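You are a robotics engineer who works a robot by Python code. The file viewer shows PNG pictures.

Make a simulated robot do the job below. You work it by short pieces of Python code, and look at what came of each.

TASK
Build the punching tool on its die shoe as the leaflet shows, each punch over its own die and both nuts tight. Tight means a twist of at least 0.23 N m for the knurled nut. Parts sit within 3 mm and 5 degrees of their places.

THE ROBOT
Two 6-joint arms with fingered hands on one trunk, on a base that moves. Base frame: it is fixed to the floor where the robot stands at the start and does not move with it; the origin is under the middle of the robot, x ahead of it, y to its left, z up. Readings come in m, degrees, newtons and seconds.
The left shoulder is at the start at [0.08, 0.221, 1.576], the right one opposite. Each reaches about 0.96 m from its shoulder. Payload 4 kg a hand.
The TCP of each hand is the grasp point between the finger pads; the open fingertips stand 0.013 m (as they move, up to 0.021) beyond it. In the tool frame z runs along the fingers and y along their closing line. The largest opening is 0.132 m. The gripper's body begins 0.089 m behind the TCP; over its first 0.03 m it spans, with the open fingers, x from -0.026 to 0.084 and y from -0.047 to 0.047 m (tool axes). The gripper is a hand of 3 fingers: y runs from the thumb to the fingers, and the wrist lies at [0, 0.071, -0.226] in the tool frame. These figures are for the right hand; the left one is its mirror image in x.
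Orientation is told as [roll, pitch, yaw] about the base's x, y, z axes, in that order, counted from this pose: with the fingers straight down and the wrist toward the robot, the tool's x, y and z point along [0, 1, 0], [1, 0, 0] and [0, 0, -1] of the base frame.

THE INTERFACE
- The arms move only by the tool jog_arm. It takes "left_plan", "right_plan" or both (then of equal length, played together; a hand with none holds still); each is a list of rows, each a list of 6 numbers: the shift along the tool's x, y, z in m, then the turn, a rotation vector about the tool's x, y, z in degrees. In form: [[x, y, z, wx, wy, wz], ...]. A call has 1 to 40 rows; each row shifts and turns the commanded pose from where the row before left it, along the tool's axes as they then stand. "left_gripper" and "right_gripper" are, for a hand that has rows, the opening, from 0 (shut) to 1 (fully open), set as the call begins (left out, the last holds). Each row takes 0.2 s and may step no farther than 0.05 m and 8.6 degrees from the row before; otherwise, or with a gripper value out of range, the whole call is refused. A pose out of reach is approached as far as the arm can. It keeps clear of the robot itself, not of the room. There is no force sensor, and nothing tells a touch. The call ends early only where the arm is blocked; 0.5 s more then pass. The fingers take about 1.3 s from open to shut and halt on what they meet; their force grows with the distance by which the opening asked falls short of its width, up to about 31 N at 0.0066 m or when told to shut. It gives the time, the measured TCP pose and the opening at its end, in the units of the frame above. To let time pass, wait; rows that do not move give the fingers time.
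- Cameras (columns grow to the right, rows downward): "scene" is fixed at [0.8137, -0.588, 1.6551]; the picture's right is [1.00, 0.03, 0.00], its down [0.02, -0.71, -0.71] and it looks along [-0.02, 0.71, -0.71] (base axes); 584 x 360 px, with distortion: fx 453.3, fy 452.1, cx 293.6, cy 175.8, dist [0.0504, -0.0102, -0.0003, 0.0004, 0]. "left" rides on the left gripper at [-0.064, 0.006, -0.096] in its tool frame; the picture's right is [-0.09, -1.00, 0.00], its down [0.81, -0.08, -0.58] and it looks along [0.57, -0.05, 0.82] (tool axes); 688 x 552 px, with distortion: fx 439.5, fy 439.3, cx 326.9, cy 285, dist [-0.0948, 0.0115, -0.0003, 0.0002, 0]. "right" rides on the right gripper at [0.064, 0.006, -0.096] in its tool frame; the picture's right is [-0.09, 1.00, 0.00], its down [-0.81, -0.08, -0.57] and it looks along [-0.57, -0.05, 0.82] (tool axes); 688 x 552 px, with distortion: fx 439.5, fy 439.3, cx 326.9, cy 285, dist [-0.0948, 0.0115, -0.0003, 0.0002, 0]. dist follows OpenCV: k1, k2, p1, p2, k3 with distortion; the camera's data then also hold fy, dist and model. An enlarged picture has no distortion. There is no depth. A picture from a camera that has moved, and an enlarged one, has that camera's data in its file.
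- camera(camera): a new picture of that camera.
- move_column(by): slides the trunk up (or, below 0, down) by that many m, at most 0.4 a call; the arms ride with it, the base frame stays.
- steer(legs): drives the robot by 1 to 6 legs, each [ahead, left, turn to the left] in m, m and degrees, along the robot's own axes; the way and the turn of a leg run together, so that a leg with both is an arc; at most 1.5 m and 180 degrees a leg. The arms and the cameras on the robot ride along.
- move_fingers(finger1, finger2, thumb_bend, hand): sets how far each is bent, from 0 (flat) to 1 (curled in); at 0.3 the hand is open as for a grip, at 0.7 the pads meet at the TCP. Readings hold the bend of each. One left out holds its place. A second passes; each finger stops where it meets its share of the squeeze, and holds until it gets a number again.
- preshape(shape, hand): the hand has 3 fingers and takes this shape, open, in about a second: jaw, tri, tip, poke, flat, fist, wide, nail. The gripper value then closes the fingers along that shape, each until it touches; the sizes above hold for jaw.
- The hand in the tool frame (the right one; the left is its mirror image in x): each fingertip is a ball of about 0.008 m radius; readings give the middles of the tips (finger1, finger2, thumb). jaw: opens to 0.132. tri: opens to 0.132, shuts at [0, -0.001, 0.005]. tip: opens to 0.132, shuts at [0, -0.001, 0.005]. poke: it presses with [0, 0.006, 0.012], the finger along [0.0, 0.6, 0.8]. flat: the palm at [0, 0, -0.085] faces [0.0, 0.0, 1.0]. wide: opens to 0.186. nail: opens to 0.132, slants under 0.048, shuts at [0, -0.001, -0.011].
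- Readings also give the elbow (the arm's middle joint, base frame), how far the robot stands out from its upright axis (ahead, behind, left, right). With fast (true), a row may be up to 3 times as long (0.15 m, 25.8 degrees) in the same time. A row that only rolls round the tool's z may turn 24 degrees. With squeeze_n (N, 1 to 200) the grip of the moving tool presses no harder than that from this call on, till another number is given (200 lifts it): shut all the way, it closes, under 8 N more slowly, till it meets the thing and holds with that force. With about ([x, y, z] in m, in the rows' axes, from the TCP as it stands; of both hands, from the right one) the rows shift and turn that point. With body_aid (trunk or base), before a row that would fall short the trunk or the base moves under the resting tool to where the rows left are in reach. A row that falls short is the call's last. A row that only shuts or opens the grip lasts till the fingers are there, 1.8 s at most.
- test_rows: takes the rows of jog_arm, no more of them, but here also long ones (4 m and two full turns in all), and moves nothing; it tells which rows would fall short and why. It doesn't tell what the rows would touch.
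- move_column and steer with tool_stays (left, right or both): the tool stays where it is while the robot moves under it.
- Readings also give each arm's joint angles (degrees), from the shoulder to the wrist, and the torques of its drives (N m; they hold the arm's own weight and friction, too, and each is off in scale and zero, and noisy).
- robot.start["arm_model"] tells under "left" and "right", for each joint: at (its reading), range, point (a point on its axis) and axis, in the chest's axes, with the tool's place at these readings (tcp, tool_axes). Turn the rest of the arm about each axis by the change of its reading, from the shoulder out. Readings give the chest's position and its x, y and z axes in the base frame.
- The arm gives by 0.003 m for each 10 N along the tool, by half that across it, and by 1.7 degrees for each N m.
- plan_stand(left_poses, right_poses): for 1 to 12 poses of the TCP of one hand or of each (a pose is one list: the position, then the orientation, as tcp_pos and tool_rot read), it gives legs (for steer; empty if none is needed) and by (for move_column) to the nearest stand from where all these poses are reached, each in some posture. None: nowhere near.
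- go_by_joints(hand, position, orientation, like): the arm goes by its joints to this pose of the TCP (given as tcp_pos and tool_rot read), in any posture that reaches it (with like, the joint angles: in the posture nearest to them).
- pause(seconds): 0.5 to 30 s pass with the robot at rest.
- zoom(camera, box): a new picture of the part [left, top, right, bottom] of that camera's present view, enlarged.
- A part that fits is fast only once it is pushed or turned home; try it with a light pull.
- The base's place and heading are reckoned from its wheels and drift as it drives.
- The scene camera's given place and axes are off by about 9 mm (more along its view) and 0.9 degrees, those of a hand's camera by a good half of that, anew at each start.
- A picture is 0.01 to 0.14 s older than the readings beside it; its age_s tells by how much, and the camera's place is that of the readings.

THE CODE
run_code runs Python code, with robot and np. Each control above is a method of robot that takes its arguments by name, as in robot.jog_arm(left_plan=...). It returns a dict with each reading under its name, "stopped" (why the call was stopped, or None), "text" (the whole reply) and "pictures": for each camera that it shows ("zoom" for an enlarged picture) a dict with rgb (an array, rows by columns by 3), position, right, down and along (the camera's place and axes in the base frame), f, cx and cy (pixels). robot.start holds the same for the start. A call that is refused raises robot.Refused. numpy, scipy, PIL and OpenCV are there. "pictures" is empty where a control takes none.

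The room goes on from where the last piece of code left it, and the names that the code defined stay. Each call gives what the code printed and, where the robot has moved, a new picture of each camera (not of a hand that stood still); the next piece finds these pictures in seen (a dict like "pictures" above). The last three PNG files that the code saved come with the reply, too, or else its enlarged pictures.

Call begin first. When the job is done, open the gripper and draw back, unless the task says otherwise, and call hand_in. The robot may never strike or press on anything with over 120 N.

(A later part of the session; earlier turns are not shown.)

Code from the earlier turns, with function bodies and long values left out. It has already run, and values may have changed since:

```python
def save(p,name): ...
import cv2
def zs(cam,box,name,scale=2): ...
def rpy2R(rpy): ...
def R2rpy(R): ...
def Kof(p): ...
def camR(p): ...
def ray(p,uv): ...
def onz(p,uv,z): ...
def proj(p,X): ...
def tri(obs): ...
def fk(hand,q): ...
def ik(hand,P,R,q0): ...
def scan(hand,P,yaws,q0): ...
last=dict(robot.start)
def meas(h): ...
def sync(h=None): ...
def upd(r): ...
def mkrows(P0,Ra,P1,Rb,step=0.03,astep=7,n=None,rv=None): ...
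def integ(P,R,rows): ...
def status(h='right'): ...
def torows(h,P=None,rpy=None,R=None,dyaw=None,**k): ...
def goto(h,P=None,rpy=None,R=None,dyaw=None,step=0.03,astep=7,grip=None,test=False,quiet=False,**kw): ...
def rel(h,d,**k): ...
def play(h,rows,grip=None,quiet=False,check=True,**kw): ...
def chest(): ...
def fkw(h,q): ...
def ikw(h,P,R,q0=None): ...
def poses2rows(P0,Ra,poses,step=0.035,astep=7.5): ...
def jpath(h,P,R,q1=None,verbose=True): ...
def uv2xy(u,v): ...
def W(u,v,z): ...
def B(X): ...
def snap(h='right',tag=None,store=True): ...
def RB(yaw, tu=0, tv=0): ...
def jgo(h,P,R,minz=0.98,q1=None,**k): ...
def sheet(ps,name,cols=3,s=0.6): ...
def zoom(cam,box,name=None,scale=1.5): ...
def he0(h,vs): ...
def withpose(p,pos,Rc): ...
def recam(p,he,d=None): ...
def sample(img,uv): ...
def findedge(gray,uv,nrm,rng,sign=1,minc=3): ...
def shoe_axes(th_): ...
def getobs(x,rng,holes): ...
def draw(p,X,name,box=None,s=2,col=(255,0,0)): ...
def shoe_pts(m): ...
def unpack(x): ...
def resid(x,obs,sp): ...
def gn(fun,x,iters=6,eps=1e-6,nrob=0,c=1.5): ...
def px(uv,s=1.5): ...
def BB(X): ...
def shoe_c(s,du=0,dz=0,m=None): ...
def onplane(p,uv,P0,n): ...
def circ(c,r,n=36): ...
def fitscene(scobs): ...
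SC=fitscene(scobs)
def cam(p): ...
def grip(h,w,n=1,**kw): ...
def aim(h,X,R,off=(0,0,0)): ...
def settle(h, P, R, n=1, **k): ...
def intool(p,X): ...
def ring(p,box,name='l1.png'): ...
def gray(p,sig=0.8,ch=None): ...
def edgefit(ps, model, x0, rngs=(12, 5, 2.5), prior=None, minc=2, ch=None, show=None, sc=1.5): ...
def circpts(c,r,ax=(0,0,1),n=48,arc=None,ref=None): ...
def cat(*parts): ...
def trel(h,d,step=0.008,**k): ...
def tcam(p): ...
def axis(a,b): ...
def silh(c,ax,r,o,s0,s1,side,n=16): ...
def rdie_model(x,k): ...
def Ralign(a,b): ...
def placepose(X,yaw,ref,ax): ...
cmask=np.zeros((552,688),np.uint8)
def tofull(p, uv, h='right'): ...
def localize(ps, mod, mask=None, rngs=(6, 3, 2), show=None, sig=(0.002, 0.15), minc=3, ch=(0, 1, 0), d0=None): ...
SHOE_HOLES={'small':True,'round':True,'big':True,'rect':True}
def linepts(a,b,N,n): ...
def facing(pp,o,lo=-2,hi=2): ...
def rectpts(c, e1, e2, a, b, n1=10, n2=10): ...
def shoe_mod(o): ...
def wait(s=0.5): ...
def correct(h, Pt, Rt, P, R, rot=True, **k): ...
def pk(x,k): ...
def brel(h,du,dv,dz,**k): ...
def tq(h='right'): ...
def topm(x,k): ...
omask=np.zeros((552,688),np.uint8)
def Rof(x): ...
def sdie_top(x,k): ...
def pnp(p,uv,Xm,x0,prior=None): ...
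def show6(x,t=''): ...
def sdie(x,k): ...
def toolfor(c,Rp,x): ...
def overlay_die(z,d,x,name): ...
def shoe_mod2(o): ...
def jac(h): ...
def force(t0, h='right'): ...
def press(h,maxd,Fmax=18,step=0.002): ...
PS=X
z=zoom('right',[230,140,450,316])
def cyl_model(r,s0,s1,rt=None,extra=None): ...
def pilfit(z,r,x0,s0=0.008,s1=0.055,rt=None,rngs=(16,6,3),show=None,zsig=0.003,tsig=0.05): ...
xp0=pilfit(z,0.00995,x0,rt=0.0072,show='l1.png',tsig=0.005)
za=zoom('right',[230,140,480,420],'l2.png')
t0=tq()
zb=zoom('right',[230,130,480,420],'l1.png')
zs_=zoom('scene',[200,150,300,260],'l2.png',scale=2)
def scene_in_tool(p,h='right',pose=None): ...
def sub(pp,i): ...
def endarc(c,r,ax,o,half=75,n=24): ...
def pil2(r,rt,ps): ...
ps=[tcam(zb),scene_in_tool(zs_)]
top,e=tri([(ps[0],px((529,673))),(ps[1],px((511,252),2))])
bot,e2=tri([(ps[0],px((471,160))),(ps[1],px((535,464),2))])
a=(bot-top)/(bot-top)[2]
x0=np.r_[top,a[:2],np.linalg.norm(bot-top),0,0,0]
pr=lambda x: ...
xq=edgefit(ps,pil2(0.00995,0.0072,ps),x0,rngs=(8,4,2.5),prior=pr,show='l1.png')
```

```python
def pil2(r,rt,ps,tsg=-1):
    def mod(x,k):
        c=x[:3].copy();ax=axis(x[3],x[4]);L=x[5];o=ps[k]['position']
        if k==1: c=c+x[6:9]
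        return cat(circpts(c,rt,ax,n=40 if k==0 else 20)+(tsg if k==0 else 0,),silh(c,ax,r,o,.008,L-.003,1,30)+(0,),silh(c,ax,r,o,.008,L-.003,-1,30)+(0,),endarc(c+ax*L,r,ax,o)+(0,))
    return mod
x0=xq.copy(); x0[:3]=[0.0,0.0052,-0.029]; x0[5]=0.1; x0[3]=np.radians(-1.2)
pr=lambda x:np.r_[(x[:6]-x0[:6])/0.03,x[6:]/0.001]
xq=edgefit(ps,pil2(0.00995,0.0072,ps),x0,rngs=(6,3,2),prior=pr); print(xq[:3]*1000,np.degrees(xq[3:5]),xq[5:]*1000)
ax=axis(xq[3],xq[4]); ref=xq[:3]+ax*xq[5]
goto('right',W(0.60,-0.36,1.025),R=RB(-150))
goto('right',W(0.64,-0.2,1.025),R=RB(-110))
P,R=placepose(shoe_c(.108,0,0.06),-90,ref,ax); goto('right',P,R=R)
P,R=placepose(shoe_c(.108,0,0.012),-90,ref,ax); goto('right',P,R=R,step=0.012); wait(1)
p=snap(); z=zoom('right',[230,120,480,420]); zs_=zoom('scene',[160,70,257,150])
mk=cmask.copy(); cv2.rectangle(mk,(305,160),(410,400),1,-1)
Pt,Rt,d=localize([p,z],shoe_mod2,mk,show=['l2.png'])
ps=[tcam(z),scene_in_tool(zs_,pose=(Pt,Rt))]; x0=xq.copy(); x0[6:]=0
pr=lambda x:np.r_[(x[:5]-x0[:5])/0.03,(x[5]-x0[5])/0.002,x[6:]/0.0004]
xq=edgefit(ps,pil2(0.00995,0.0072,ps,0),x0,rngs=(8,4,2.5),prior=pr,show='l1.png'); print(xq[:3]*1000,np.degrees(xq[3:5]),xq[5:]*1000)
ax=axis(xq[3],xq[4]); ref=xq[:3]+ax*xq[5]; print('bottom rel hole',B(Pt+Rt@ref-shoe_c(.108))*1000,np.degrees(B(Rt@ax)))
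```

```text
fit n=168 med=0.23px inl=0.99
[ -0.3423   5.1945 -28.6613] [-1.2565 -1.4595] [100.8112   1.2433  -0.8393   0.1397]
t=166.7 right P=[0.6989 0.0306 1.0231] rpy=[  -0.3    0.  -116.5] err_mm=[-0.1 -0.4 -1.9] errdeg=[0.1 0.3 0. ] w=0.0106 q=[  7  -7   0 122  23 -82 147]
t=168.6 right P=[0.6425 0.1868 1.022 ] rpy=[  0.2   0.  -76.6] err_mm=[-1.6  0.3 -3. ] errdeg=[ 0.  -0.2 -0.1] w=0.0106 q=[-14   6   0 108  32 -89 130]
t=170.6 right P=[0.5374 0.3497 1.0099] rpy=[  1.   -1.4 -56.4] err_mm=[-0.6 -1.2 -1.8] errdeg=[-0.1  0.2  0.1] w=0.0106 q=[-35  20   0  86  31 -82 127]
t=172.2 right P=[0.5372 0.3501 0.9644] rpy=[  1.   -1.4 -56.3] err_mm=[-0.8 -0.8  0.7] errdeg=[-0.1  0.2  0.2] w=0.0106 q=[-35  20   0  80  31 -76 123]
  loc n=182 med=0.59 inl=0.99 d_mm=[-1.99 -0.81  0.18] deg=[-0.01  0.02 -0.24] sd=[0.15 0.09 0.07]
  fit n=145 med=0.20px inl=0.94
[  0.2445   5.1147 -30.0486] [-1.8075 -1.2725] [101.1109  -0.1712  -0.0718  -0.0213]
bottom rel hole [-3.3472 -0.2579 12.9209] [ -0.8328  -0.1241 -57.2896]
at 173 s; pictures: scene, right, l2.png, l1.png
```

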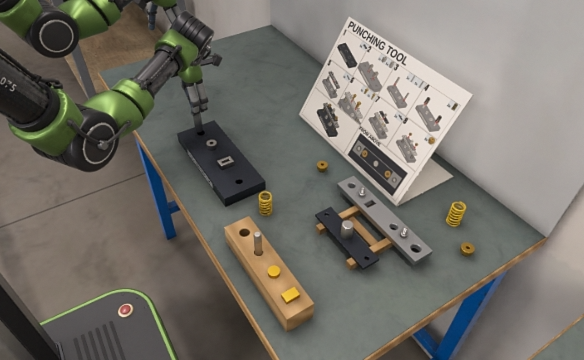

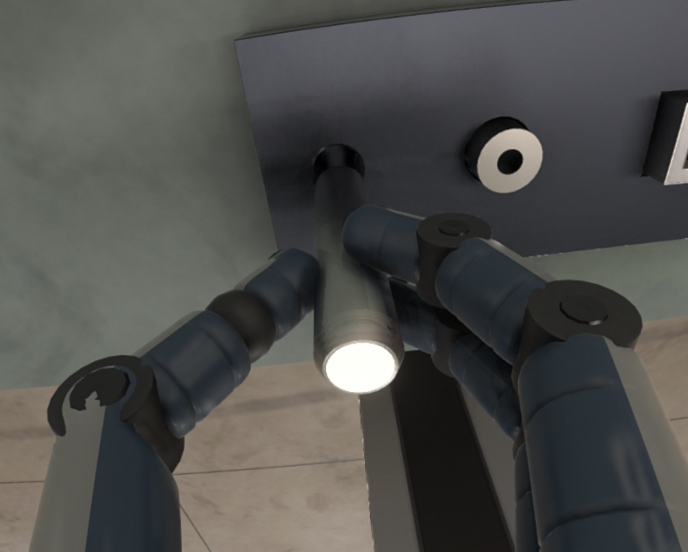

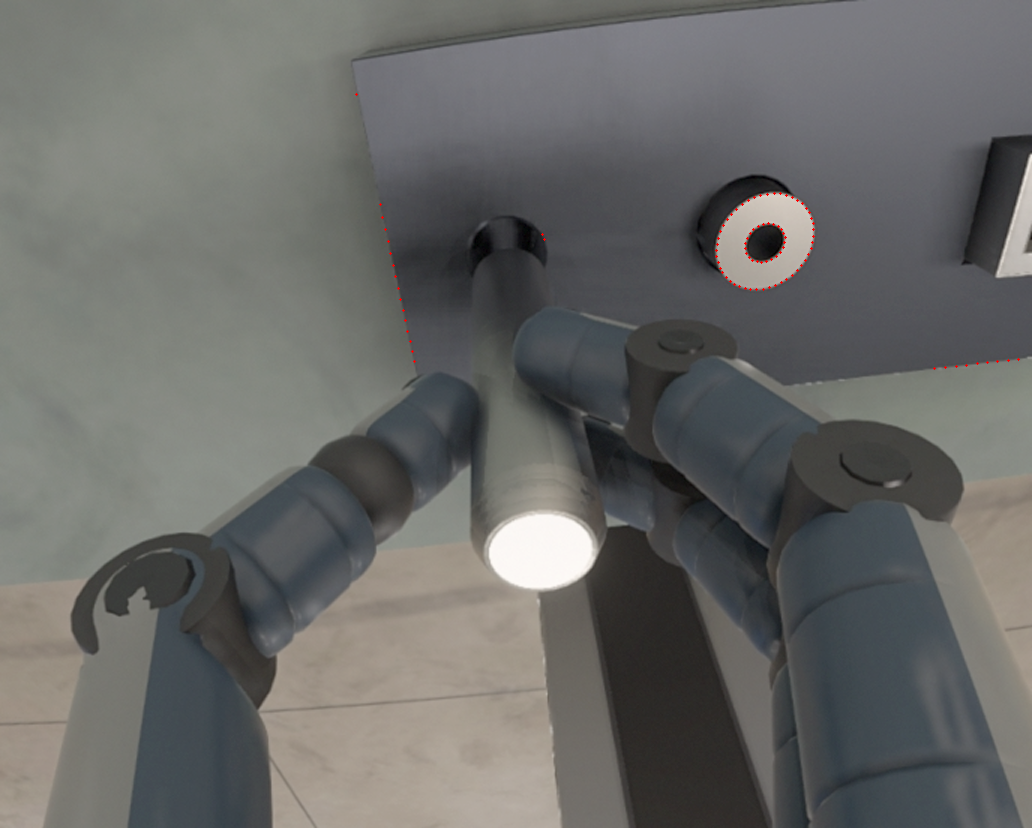

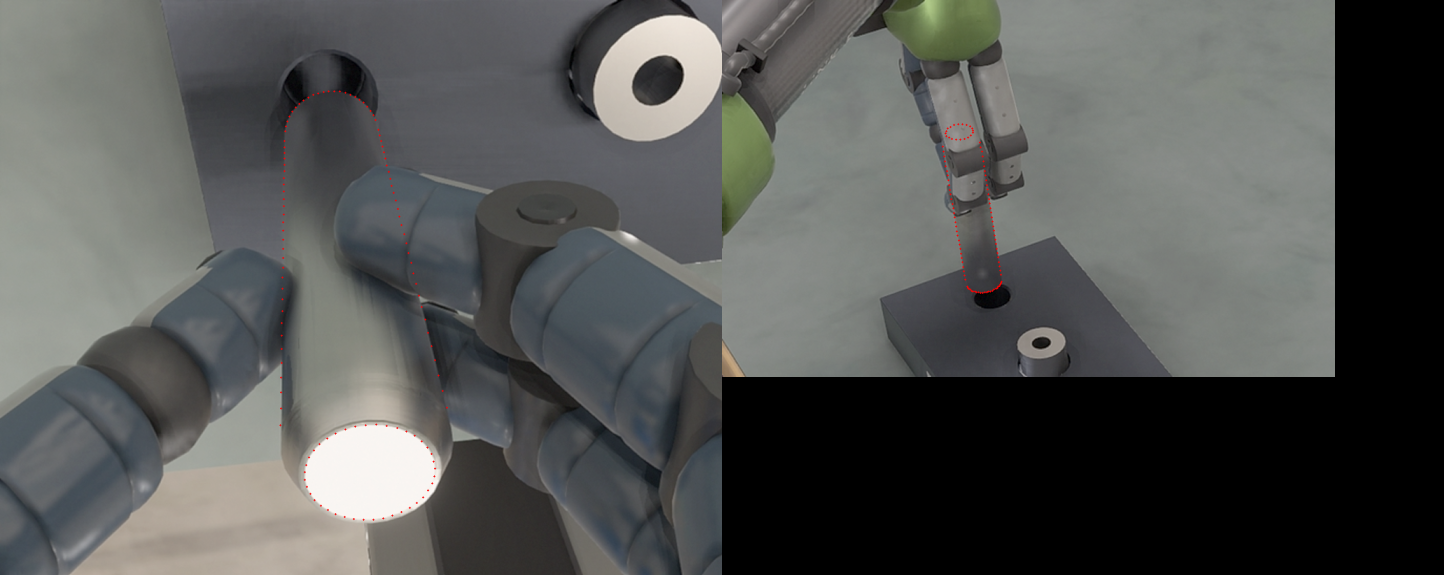

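```python
def pilmeas(xq,r,rt,s,sbox,mk,tsg=0):
    global Pt,Rt,d,z,zs_
    p=snap(store=False); z=zoom('right',[230,120,480,420]); zs_=zoom('scene',sbox)
    Pt,Rt,d=localize([p,z],shoe_mod2,mk)
    ps=[tcam(z),scene_in_tool(zs_,pose=(Pt,Rt))]; x0=xq.copy(); x0[6:]=0
    pr=lambda x:np.r_[(x[:5]-x0[:5])/0.03,(x[5]-0.1005)/0.001,x[6:]/0.0004]
    def mod(x,k):
        c=x[:3].copy();ax=axis(x[3],x[4]);L=x[5];o=ps[k]['position']
        if k==1:
            c=c+x[6:9]; return cat(silh(c,ax,r,o,.06,L-.003,1,20)+(0,),silh(c,ax,r,o,.06,L-.003,-1,20)+(0,),endarc(c+ax*L,r,ax,o)+(0,))
        return cat(circpts(c,rt,ax,n=40)+(tsg,),silh(c,ax,r,o,.008,L-.003,1,30)+(0,),silh(c,ax,r,o,.008,L-.003,-1,30)+(0,),endarc(c+ax*L,r,ax,o)+(0,))
    x=edgefit(ps,mod,x0,rngs=(6,3,2),prior=pr); print(np.round(x[:3]*1000,2),np.round(np.degrees(x[3:5]),2),np.round(x[5:]*1000,2))
    ax=axis(x[3],x[4]); ref=x[:3]+ax*x[5]; print('bottom rel hole',B(Pt+Rt@ref-shoe_c(s))*1000,np.degrees(B(Rt@ax))[:2])
    hole=(circpts(shoe_c(s),r+0.0016)[0]-Pt)@Rt
    for k in (0,1): draw(ps[k],np.r_[mod(x,k)[0],hole],f'l{k+1}.png',s=1.5 if k==0 else 2)
    return x,ref,ax
P,R=placepose(shoe_c(.108,0,0.003),-90,ref,ax); correct('right',Pt,Rt,P,R,step=0.004,astep=1); wait(1)
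xq,ref,ax=pilmeas(xq,0.00995,0.0072,.108,[160,90,257,150],mk,-1)
```

```text
correction mm [ 2.31  0.1  -9.89] deg [ 0.56 -0.63  0.04]
t=174.3 right P=[0.5393 0.3503 0.9534] rpy=[  2.   -1.6 -56.4] err_mm=[-0.6 -2.  -0.4] errdeg=[-0.3 -0.1  0.1] w=0.0106 q=[-35  19   0  78  31 -74 122]
  loc n=135 med=0.57 inl=0.99 d_mm=[-0.95  0.04 -0.06] deg=[ 0.02  0.02 -0.08] sd=[0.14 0.09 0.07]
  fit n=134 med=0.24px inl=1.00
[  0.29   5.11 -30.08] [-1.88 -1.27] [101.15  -0.05  -0.01   0.05]
bottom rel hole [ 0.4283 -0.8144  2.9669] [ 0.1123 -0.3035]
at 175 s; pictures: scene, right, l1.png, l2.png
```

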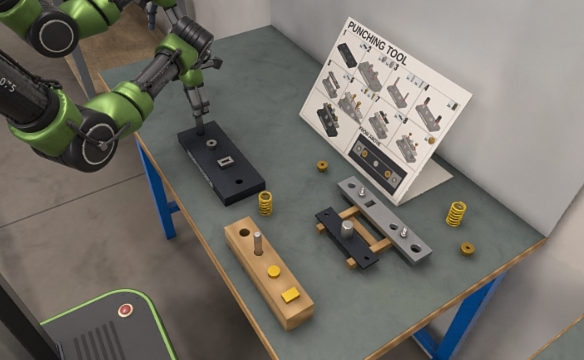

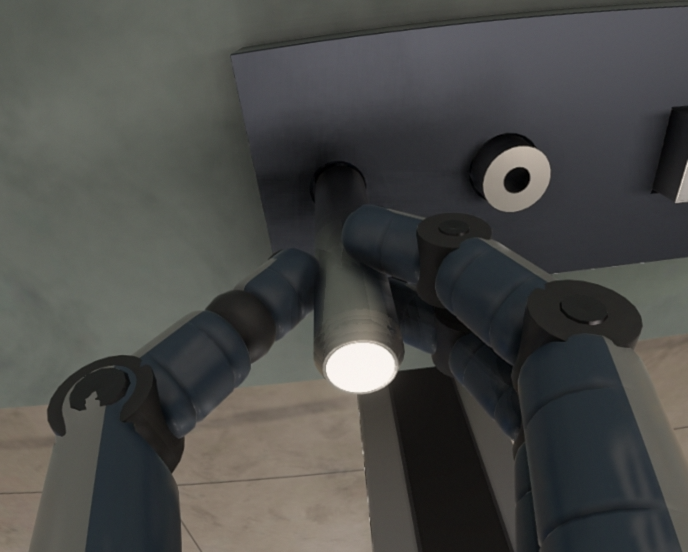

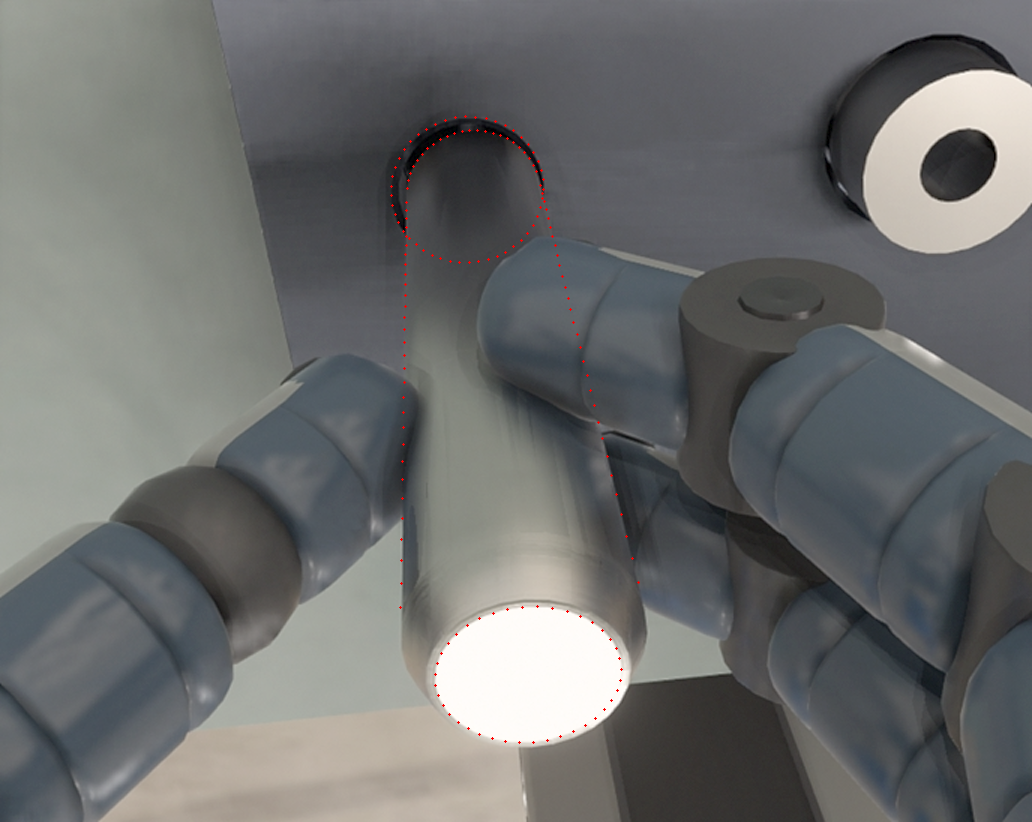

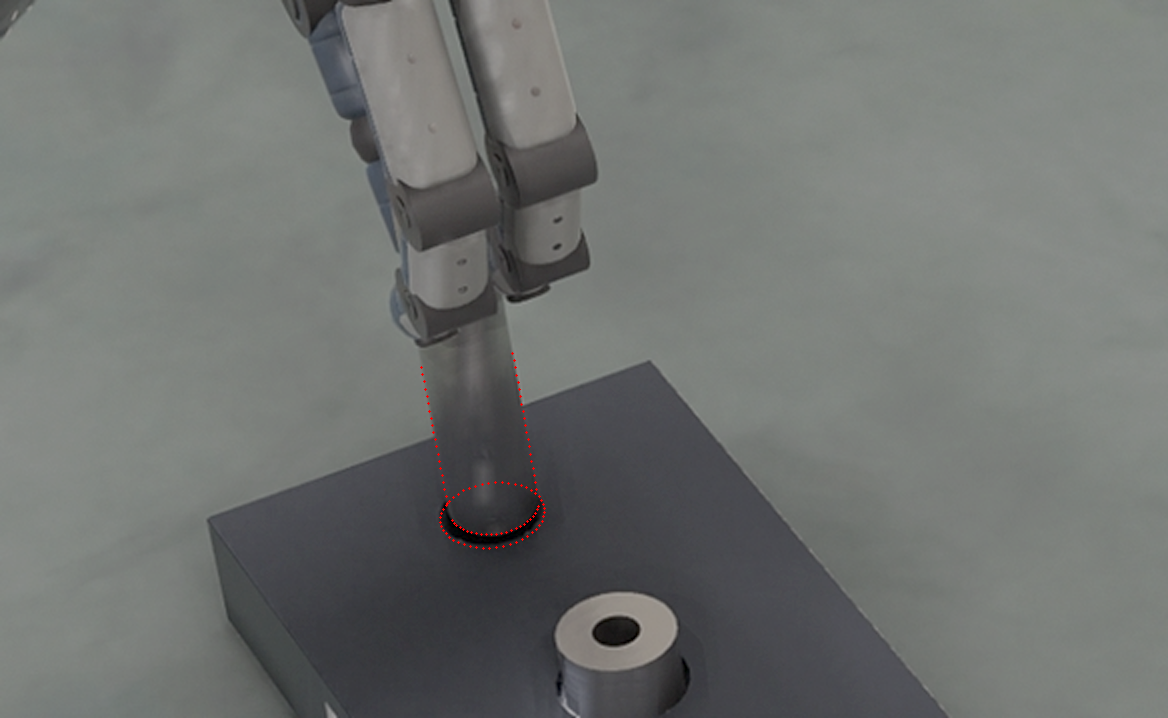

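```python
brel('right',-0.0003,0.0006,0); wait()
dd=press('right',0.032,Fmax=9)
print(last['right_fingertips'])
```

```text
t=175.5 right P=[0.5392 0.3505 0.9535] rpy=[  2.   -1.6 -56.4] err_mm=[-0.1 -2.1 -0.3] errdeg=[-0.3 -0.1  0.1] w=0.0106 q=[-35  19   0  78  31 -74 122]
  d=2 z=0.9522 ez=0.4 F=[-0.  -0.3 -0.6]
  d=4 z=0.9498 ez=0.0 F=[-0.3 -0.2  0.2]
  d=6 z=0.9487 ez=0.9 F=[-0.4 -0.8  0.7]
  d=8 z=0.9460 ez=0.2 F=[ 0.1  0.3 -0.6]
  d=10 z=0.9438 ez=0.0 F=[-0.   0.1 -0.2]
  d=12 z=0.9418 ez=0.0 F=[-0.1 -0.7  0.4]
  d=14 z=0.9402 ez=0.4 F=[-0.  -0.1  1.2]
  d=16 z=0.9385 ez=0.7 F=[ 0.6  0.6 -1.3]
  d=18 z=0.9364 ez=0.6 F=[-0.1  0.1 -0.9]
  d=20 z=0.9340 ez=0.2 F=[ 0.2  0.7 -1.4]
  d=22 z=0.9336 ez=1.8 F=[0.6 0.2 2.5]
  d=24 z=0.9322 ez=2.4 F=[ 0.4 -0.3  6. ]
  d=26 z=0.9319 ez=4.1 F=[ 0.2 -1.3 10.5]
[[0.0125, 0.0103, 0.0056], [-0.0119, 0.0138, 0.0034], [0.0001, -0.0115, 0.0033]]
at 183 s; pictures: scene, right
```

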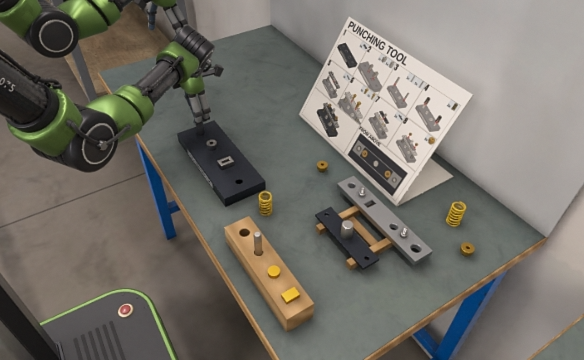

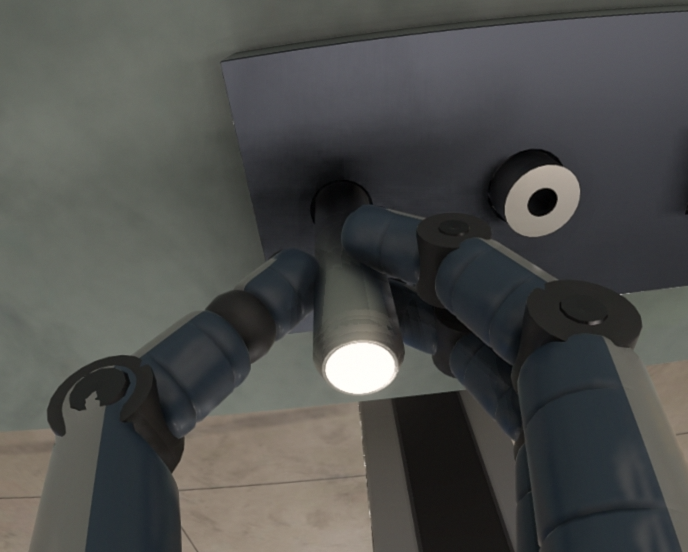

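```python
brel('right',0,0,0.003); grip('right',0.045); wait()
brel('right',0,0,0.052,step=0.01); wait(1)
SHOE_HOLES['big']=False
p=snap(store=False); z=zoom('right',[230,140,450,316]); zs_=zoom('scene',[160,80,257,150],'l2.png',scale=2)
mk2=omask.copy(); cv2.rectangle(mk2,(300,150),(380,300),1,-1)
Pt,Rt,d=localize([p],shoe_mod2,mk2)
x0=np.r_[(shoe_c(.108,0,0.082)-Pt)@Rt,(np.array([0,0,-1])@Rt)[:2]]
xx=pilfit(z,0.00995,x0,s1=0.075,rt=0.0072,show='l1.png',tsig=0.02); print('top',B(Pt+Rt@xx[:3]-shoe_c(.108))*1000,np.degrees(B(Rt@axis(*xx[3:])))[:2])
```

```text
t=184.1 right P=[0.538  0.351  0.9322] rpy=[  2.1  -1.6 -56.5] err_mm=[-1.3 -1.6  1.4] errdeg=[-0.2 -0.2 -0. ] w=0.0110 q=[-35  19   0  75  31 -71 120]
w 0.0459 bend [0.56, 0.56, 0.56] tips [[0.0119, 0.0312, 0.0054], [-0.0123, 0.0315, 0.0049], [-0.0001, -0.0305, 0.0044]]
t=187.7 right P=[0.5387 0.3511 0.9826] rpy=[  2.2  -1.6 -56.4] err_mm=[-0.6 -1.5 -0.2] errdeg=[-0.2 -0.2  0.1] w=0.0461 q=[-35  20   0  83  30 -78 124]
  loc n=104 med=0.63 inl=1.00 d_mm=[-1.19 -1.13  0.01] deg=[-0.08  0.02 -0.06] sd=[0.2  0.14 0.1 ]
  fit n=72 med=0.29px inl=0.83
[-0.53  4.03 18.7 ] [-3.53 -1.75]
top [ 0.5551 -0.4861 84.2983] [-1.3801  0.0869]
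at 189 s; pictures: scene, right, l2.png, l1.png
```

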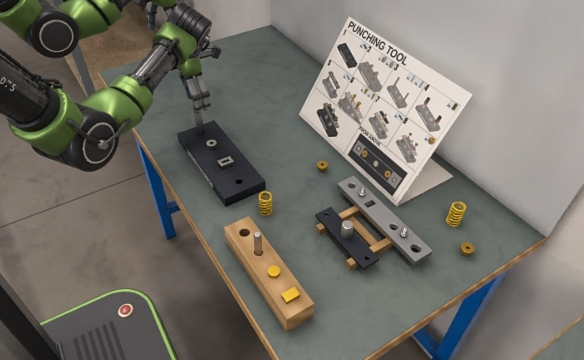

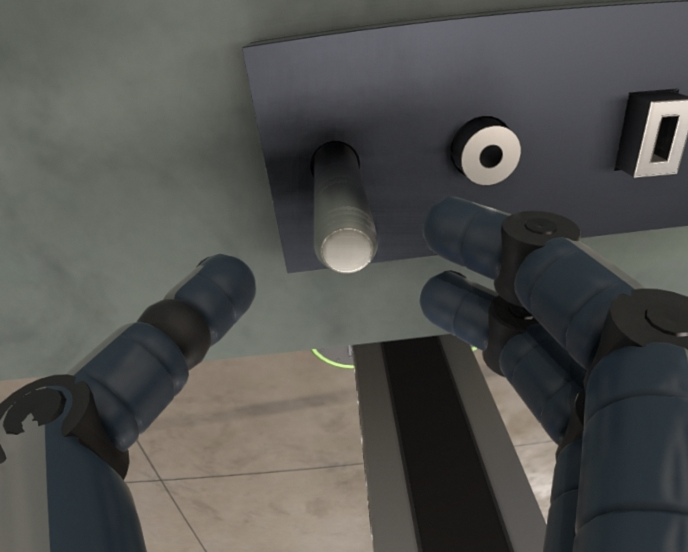

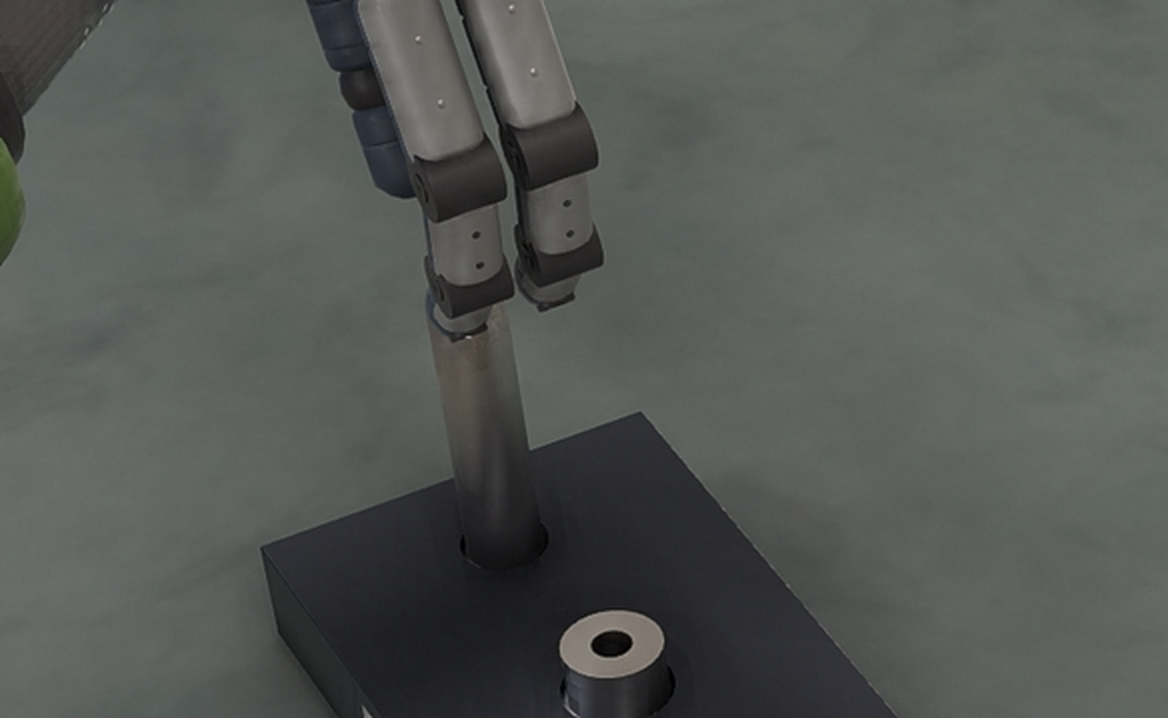

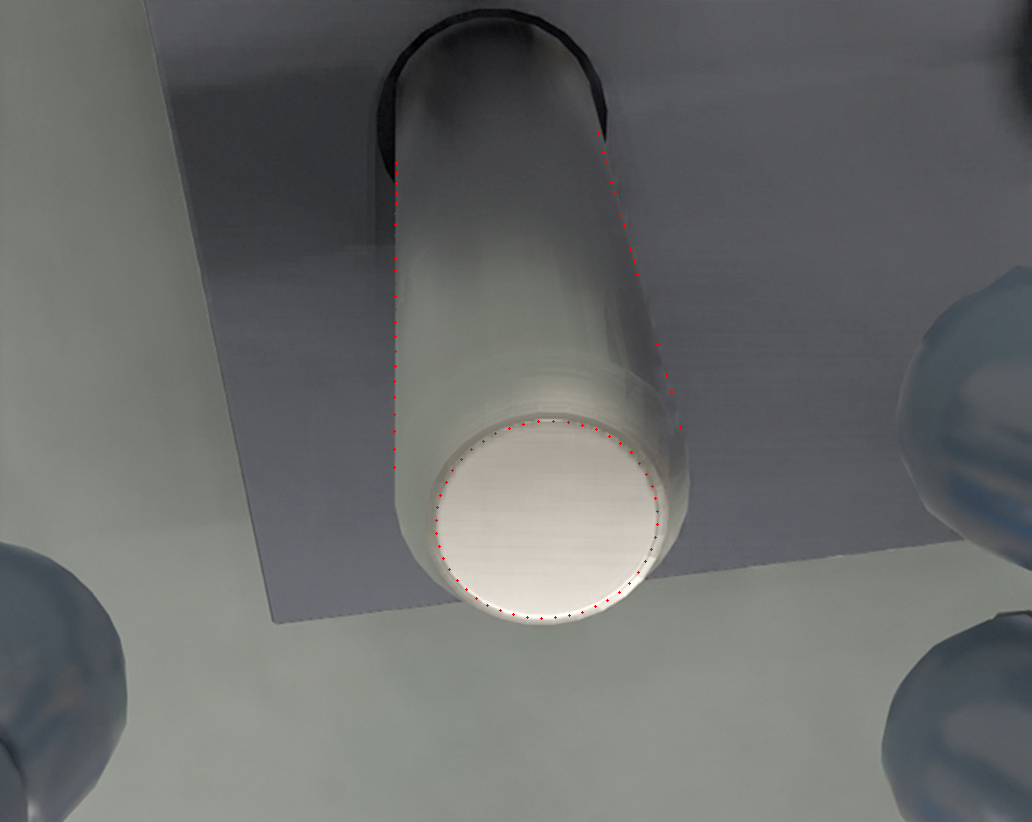

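```python
grip('right',0,squeeze_n=10)
P=shoe_c(.108,0,0.083+0.017)-RB(-90)@np.array([0,-0.001,0]); correct('right',Pt,Rt,P,RB(-90),step=0.004,astep=1.5); wait()
press('right',0.018,Fmax=20)
brel('right',0,0,0.05,step=0.01); grip('right',0.04)
goto('right',W(0.64,-0.2,1.02),R=RB(-120))
Rg=RB(-165)
goto('right',aim('right',np.r_[PS[:2],1.01],Rg,(0,0.0025,0)),R=Rg)
goto('right',aim('right',np.r_[PS[:2],0.982],Rg,(0,0.0025,0)),R=Rg,step=0.01); wait(1)
z=zoom('right',[230,140,450,316])
xp0=pilfit(z,0.00795,np.r_[intool(z,PS),0,0],rt=0.0055,show='l1.png',tsig=0.005,rngs=(25,8,3))
```

```text
w 0.0002 bend [0.72, 0.72, 0.71] tips [[0.0115, 0.0038, 0.0042], [-0.0112, 0.0031, 0.0033], [-0.0007, -0.003, 0.0028]]
  correction mm [-0.39 -5.08 -2.88] deg [ 0.2   2.7  -0.07]
t=192.2 right P=[0.5417 0.3453 0.9805] rpy=[ -0.4   0.3 -56.3] err_mm=[-0.1 -2.9  0.6] errdeg=[-0.2  0.3  0.2] w=0.0002 q=[-33  20   0  82  34 -79 123]
  d=2 z=0.9775 ez=-0.4 F=[-0.2  0.1 -0.5]
  d=4 z=0.9748 ez=-1.1 F=[-0.2 -0.6  1. ]
  d=6 z=0.9756 ez=1.7 F=[0.3 0.3 0.9]
  d=8 z=0.9754 ez=3.5 F=[-0.2 -1.2  5.2]
  d=10 z=0.9758 ez=5.9 F=[-0.1 -1.4  9.9]
  d=12 z=0.9757 ez=7.8 F=[-1.  -1.8 13. ]
  d=14 z=0.9761 ez=10.2 F=[-0.9 -1.3 15.9]
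  d=16 z=0.9745 ez=10.6 F=[-1.9 -2.5 20.6]
t=198.8 right P=[0.5411 0.3443 1.0129] rpy=[ -0.5   0.3 -56.5] err_mm=[-0.7 -3.9 -1. ] errdeg=[-0.3  0.4  0. ] w=0.0002 q=[-33  20   0  87  33 -83 126]
w 0.0394 bend [0.58, 0.58, 0.58] tips [[0.0111, 0.0279, 0.0049], [-0.012, 0.0276, 0.0052], [0.0004, -0.0289, 0.0041]]
t=201.8 right P=[0.645  0.1825 1.0208] rpy=[ -0.3  -0.2 -86.6] err_mm=[ 0.9 -4.   0.8] errdeg=[-0.2  0.3 -0.1] w=0.0397 q=[-14   4   0 109  28 -84 139]
t=204.3 right P=[ 0.7367 -0.0502  1.0121] rpy=[  -0.2   -0.2 -131.5] err_mm=[-0.2 -2.3  2.1] errdeg=[-0.   0.3 -0. ] w=0.0397 q=[ 20  -8   0 121  22 -79 148]
t=205.9 right P=[ 0.737  -0.0511  0.9846] rpy=[  -0.1   -0.2 -131.4] err_mm=[ 0.1 -3.2  2.6] errdeg=[-0.1  0.2  0.1] w=0.0397 q=[ 20  -9   0 117  22 -75 146]
  fit n=96 med=0.33px inl=0.88
[-4.54  0.87 22.51] [ 0.56 -0.23]
at 207 s; pictures: scene, right, l1.png
```

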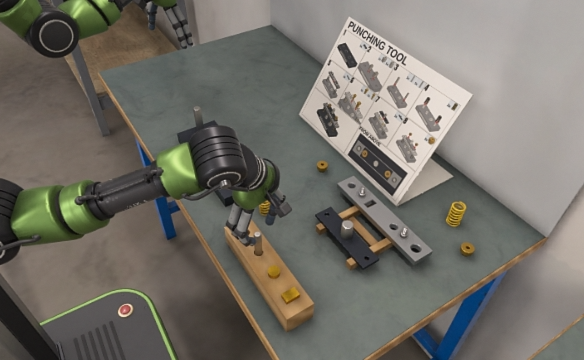

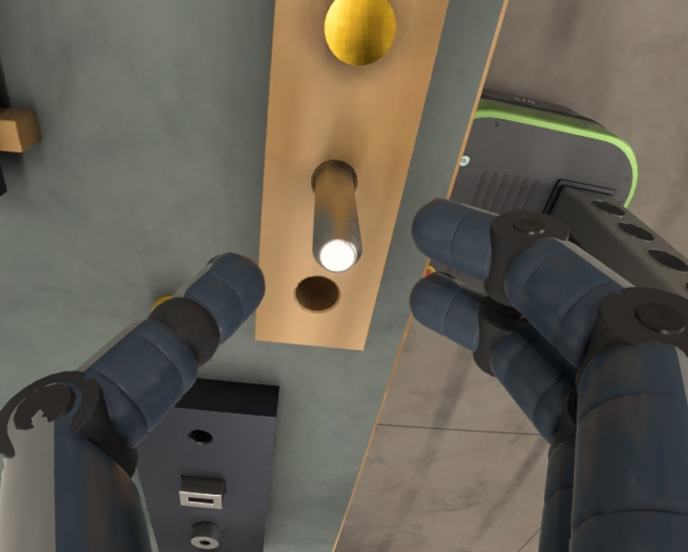

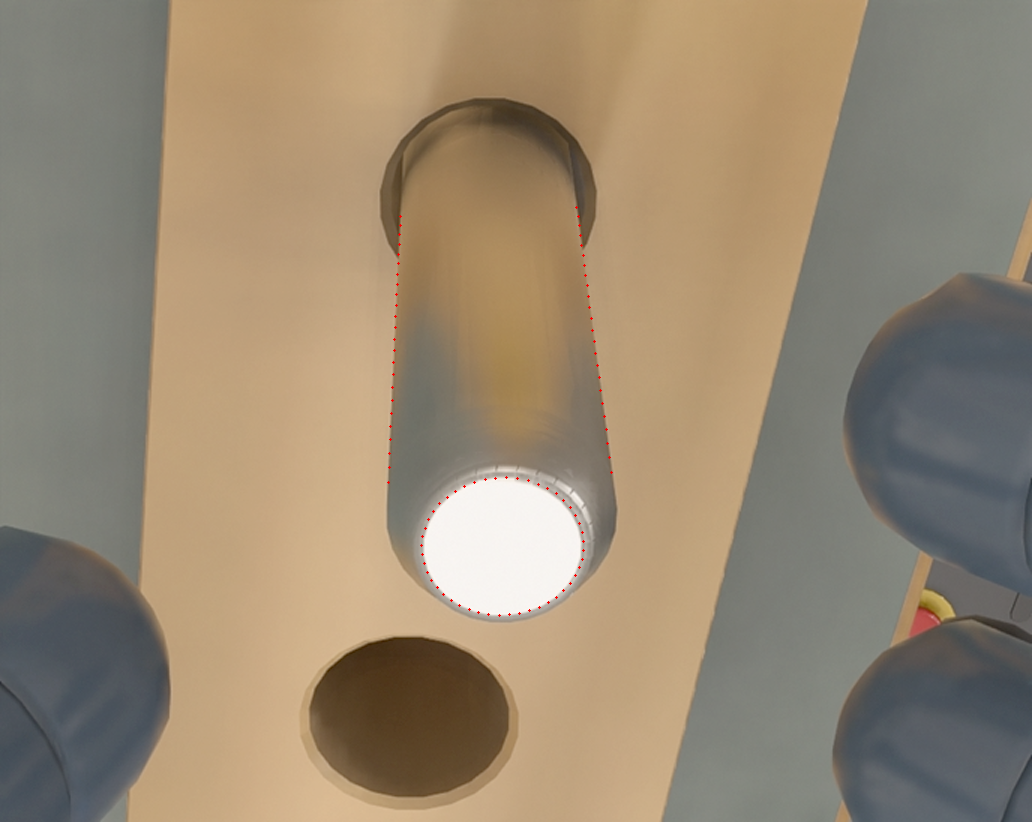

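```python
trel('right',[xp0[0],xp0[1]-0.0033,0]); trel('right',[0,0,xp0[2]+0.030],step=0.008); wait()
za=zoom('right',[230,140,480,420])
xp1=pilfit(za,0.00795,np.array([0,0.0033,-0.030,0,0]),rt=0.0055,tsig=0.01,rngs=(25,8,3),show='l1.png')
```

```text
t=207.6 right P=[ 0.7349 -0.0443  0.9821] rpy=[   0.    -0.2 -131.4] err_mm=[-0.2 -1.2  0.1] errdeg=[-0.1  0.1  0.1] w=0.0397 q=[ 19  -9   0 117  22 -74 147]
t=209.4 right P=[ 0.7346 -0.0435  0.9306] rpy=[  -0.1   -0.2 -131.4] err_mm=[-0.5 -0.4  1.1] errdeg=[-0.1  0.2  0.1] w=0.0397 q=[ 19 -10   0 109  23 -66 143]
  fit n=95 med=0.36px inl=0.95
[  0.36   3.78 -29.85] [ 1.09 -0.19]
at 210 s; pictures: scene, right, l1.png
```

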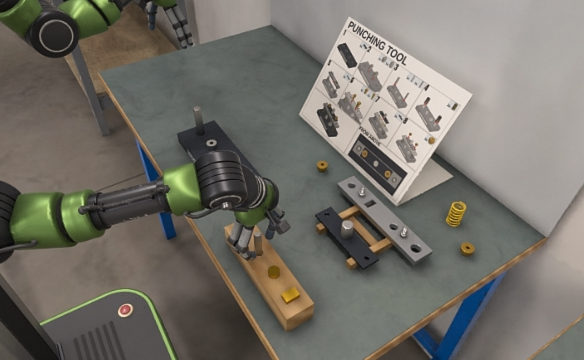

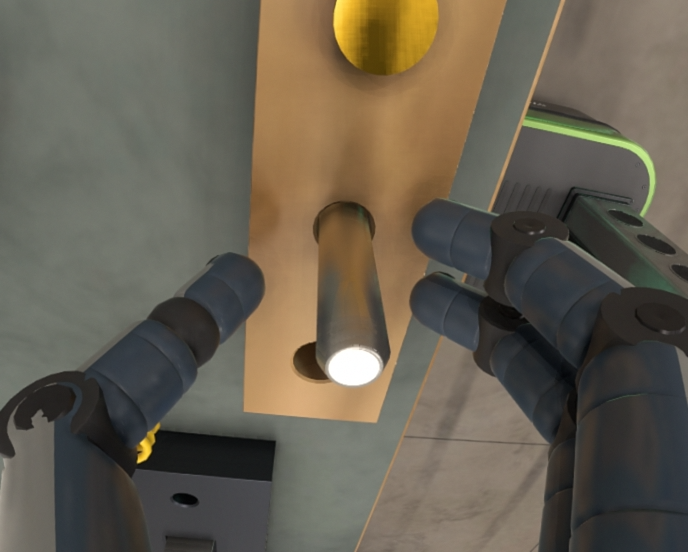

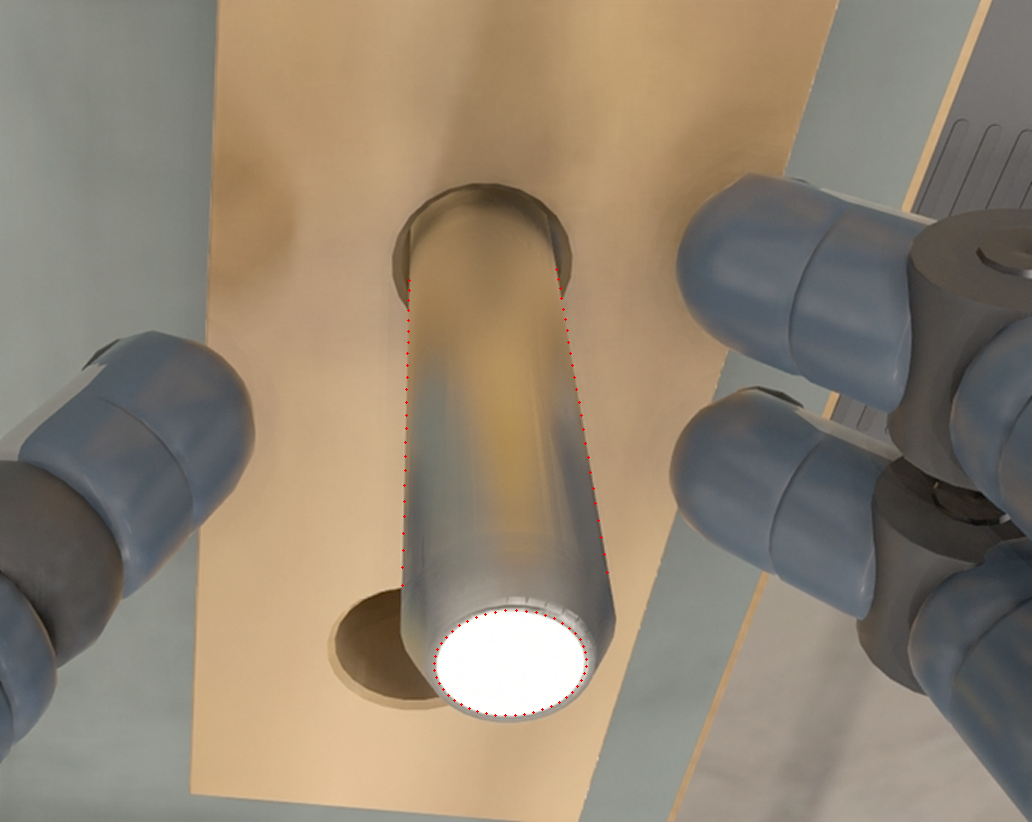

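```python
t0=tq(); grip('right',0,squeeze_n=16); wait(1); print(force(t0))
brel('right',0,0,0.015,step=0.004); wait(4); print(force(t0),last['right_fingertips'])
zb=zoom('right',[230,130,480,420],'l1.png')
```

```text
w 0.0063 bend [0.68, 0.67, 0.71] tips [[0.0123, 0.0123, 0.0046], [-0.0125, 0.0126, 0.0053], [-0.0001, -0.0072, 0.0036]]
[ 1.   0.2 -1.3]
t=214.0 right P=[ 0.7331 -0.0444  0.9451] rpy=[  -0.1   -0.2 -131.5] err_mm=[-2.  -1.3  0.6] errdeg=[-0.1  0.2 -0. ] w=0.0061 q=[ 19 -10   0 112  23 -68 144]
[ 0.1 -0.  -1.6] [[0.0127, 0.0121, 0.0049], [-0.0125, 0.0126, 0.0053], [-0.0004, -0.0081, 0.0049]]
at 218 s; pictures: scene, right, l1.png
```

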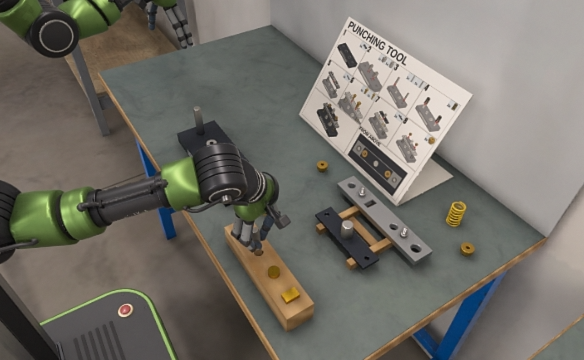

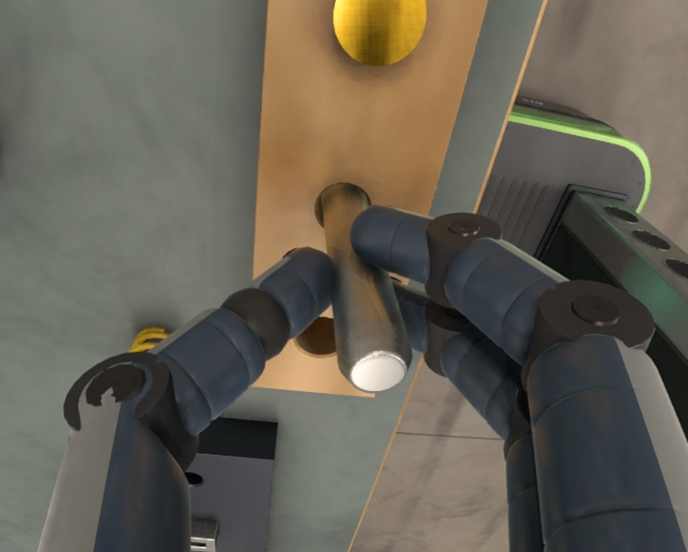

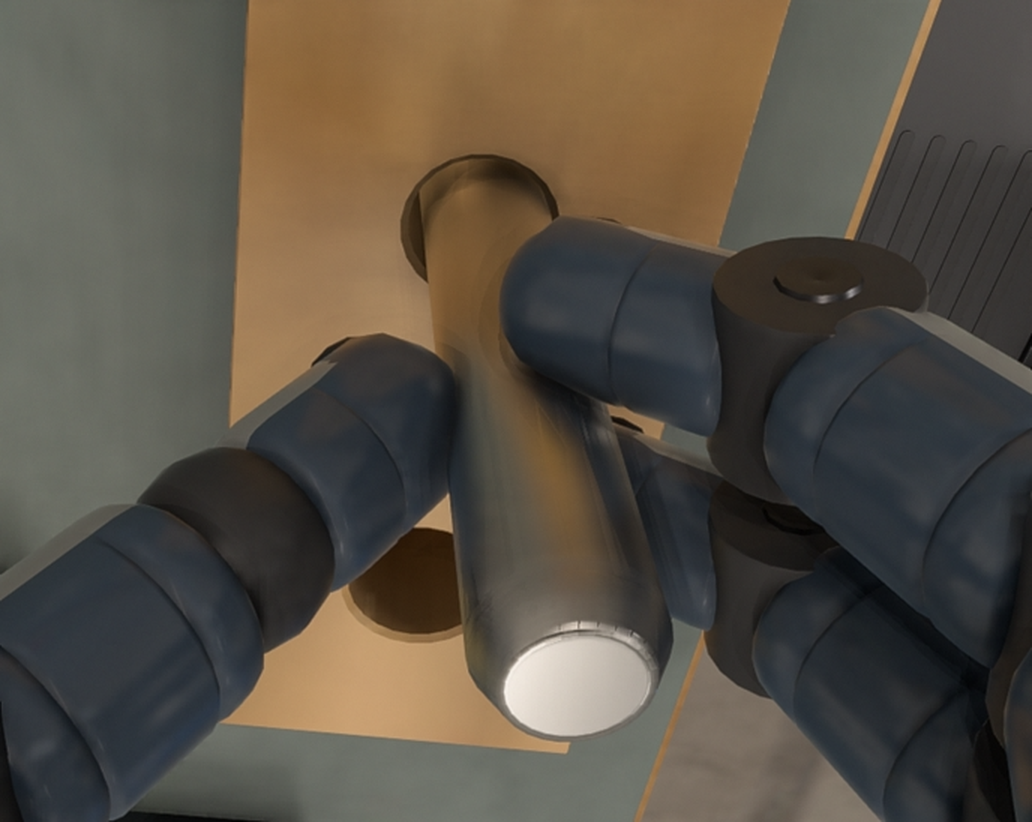

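```python
for i in range(4):
    brel('right',0,0,0.015,step=0.004,quiet=True); print(meas('right')[0],force(t0),last['right_grip_width'])
wait(3); print(last['right_fingertips'])
zb=zoom('right',[230,130,480,420],'l1.png'); zs_=zoom('scene',[205,170,305,280],'l2.png',scale=2)
```

```text
[ 0.7335 -0.0451  0.9594] [ 1.2  0.1 -3.6] 0.0058
[ 0.7343 -0.0451  0.9743] [-1.3  0.2  0.1] 0.0057
[ 0.7344 -0.0444  0.9902] [ 0.3  0.2 -2.2] 0.0057
[ 0.7358 -0.0444  1.0059] [-0.2  0.1 -1.4] 0.0057
[[0.0127, 0.0121, 0.0049], [-0.0125, 0.0126, 0.0053], [-0.0004, -0.0081, 0.0049]]
at 226 s; pictures: scene, right, l1.png, l2.png
```

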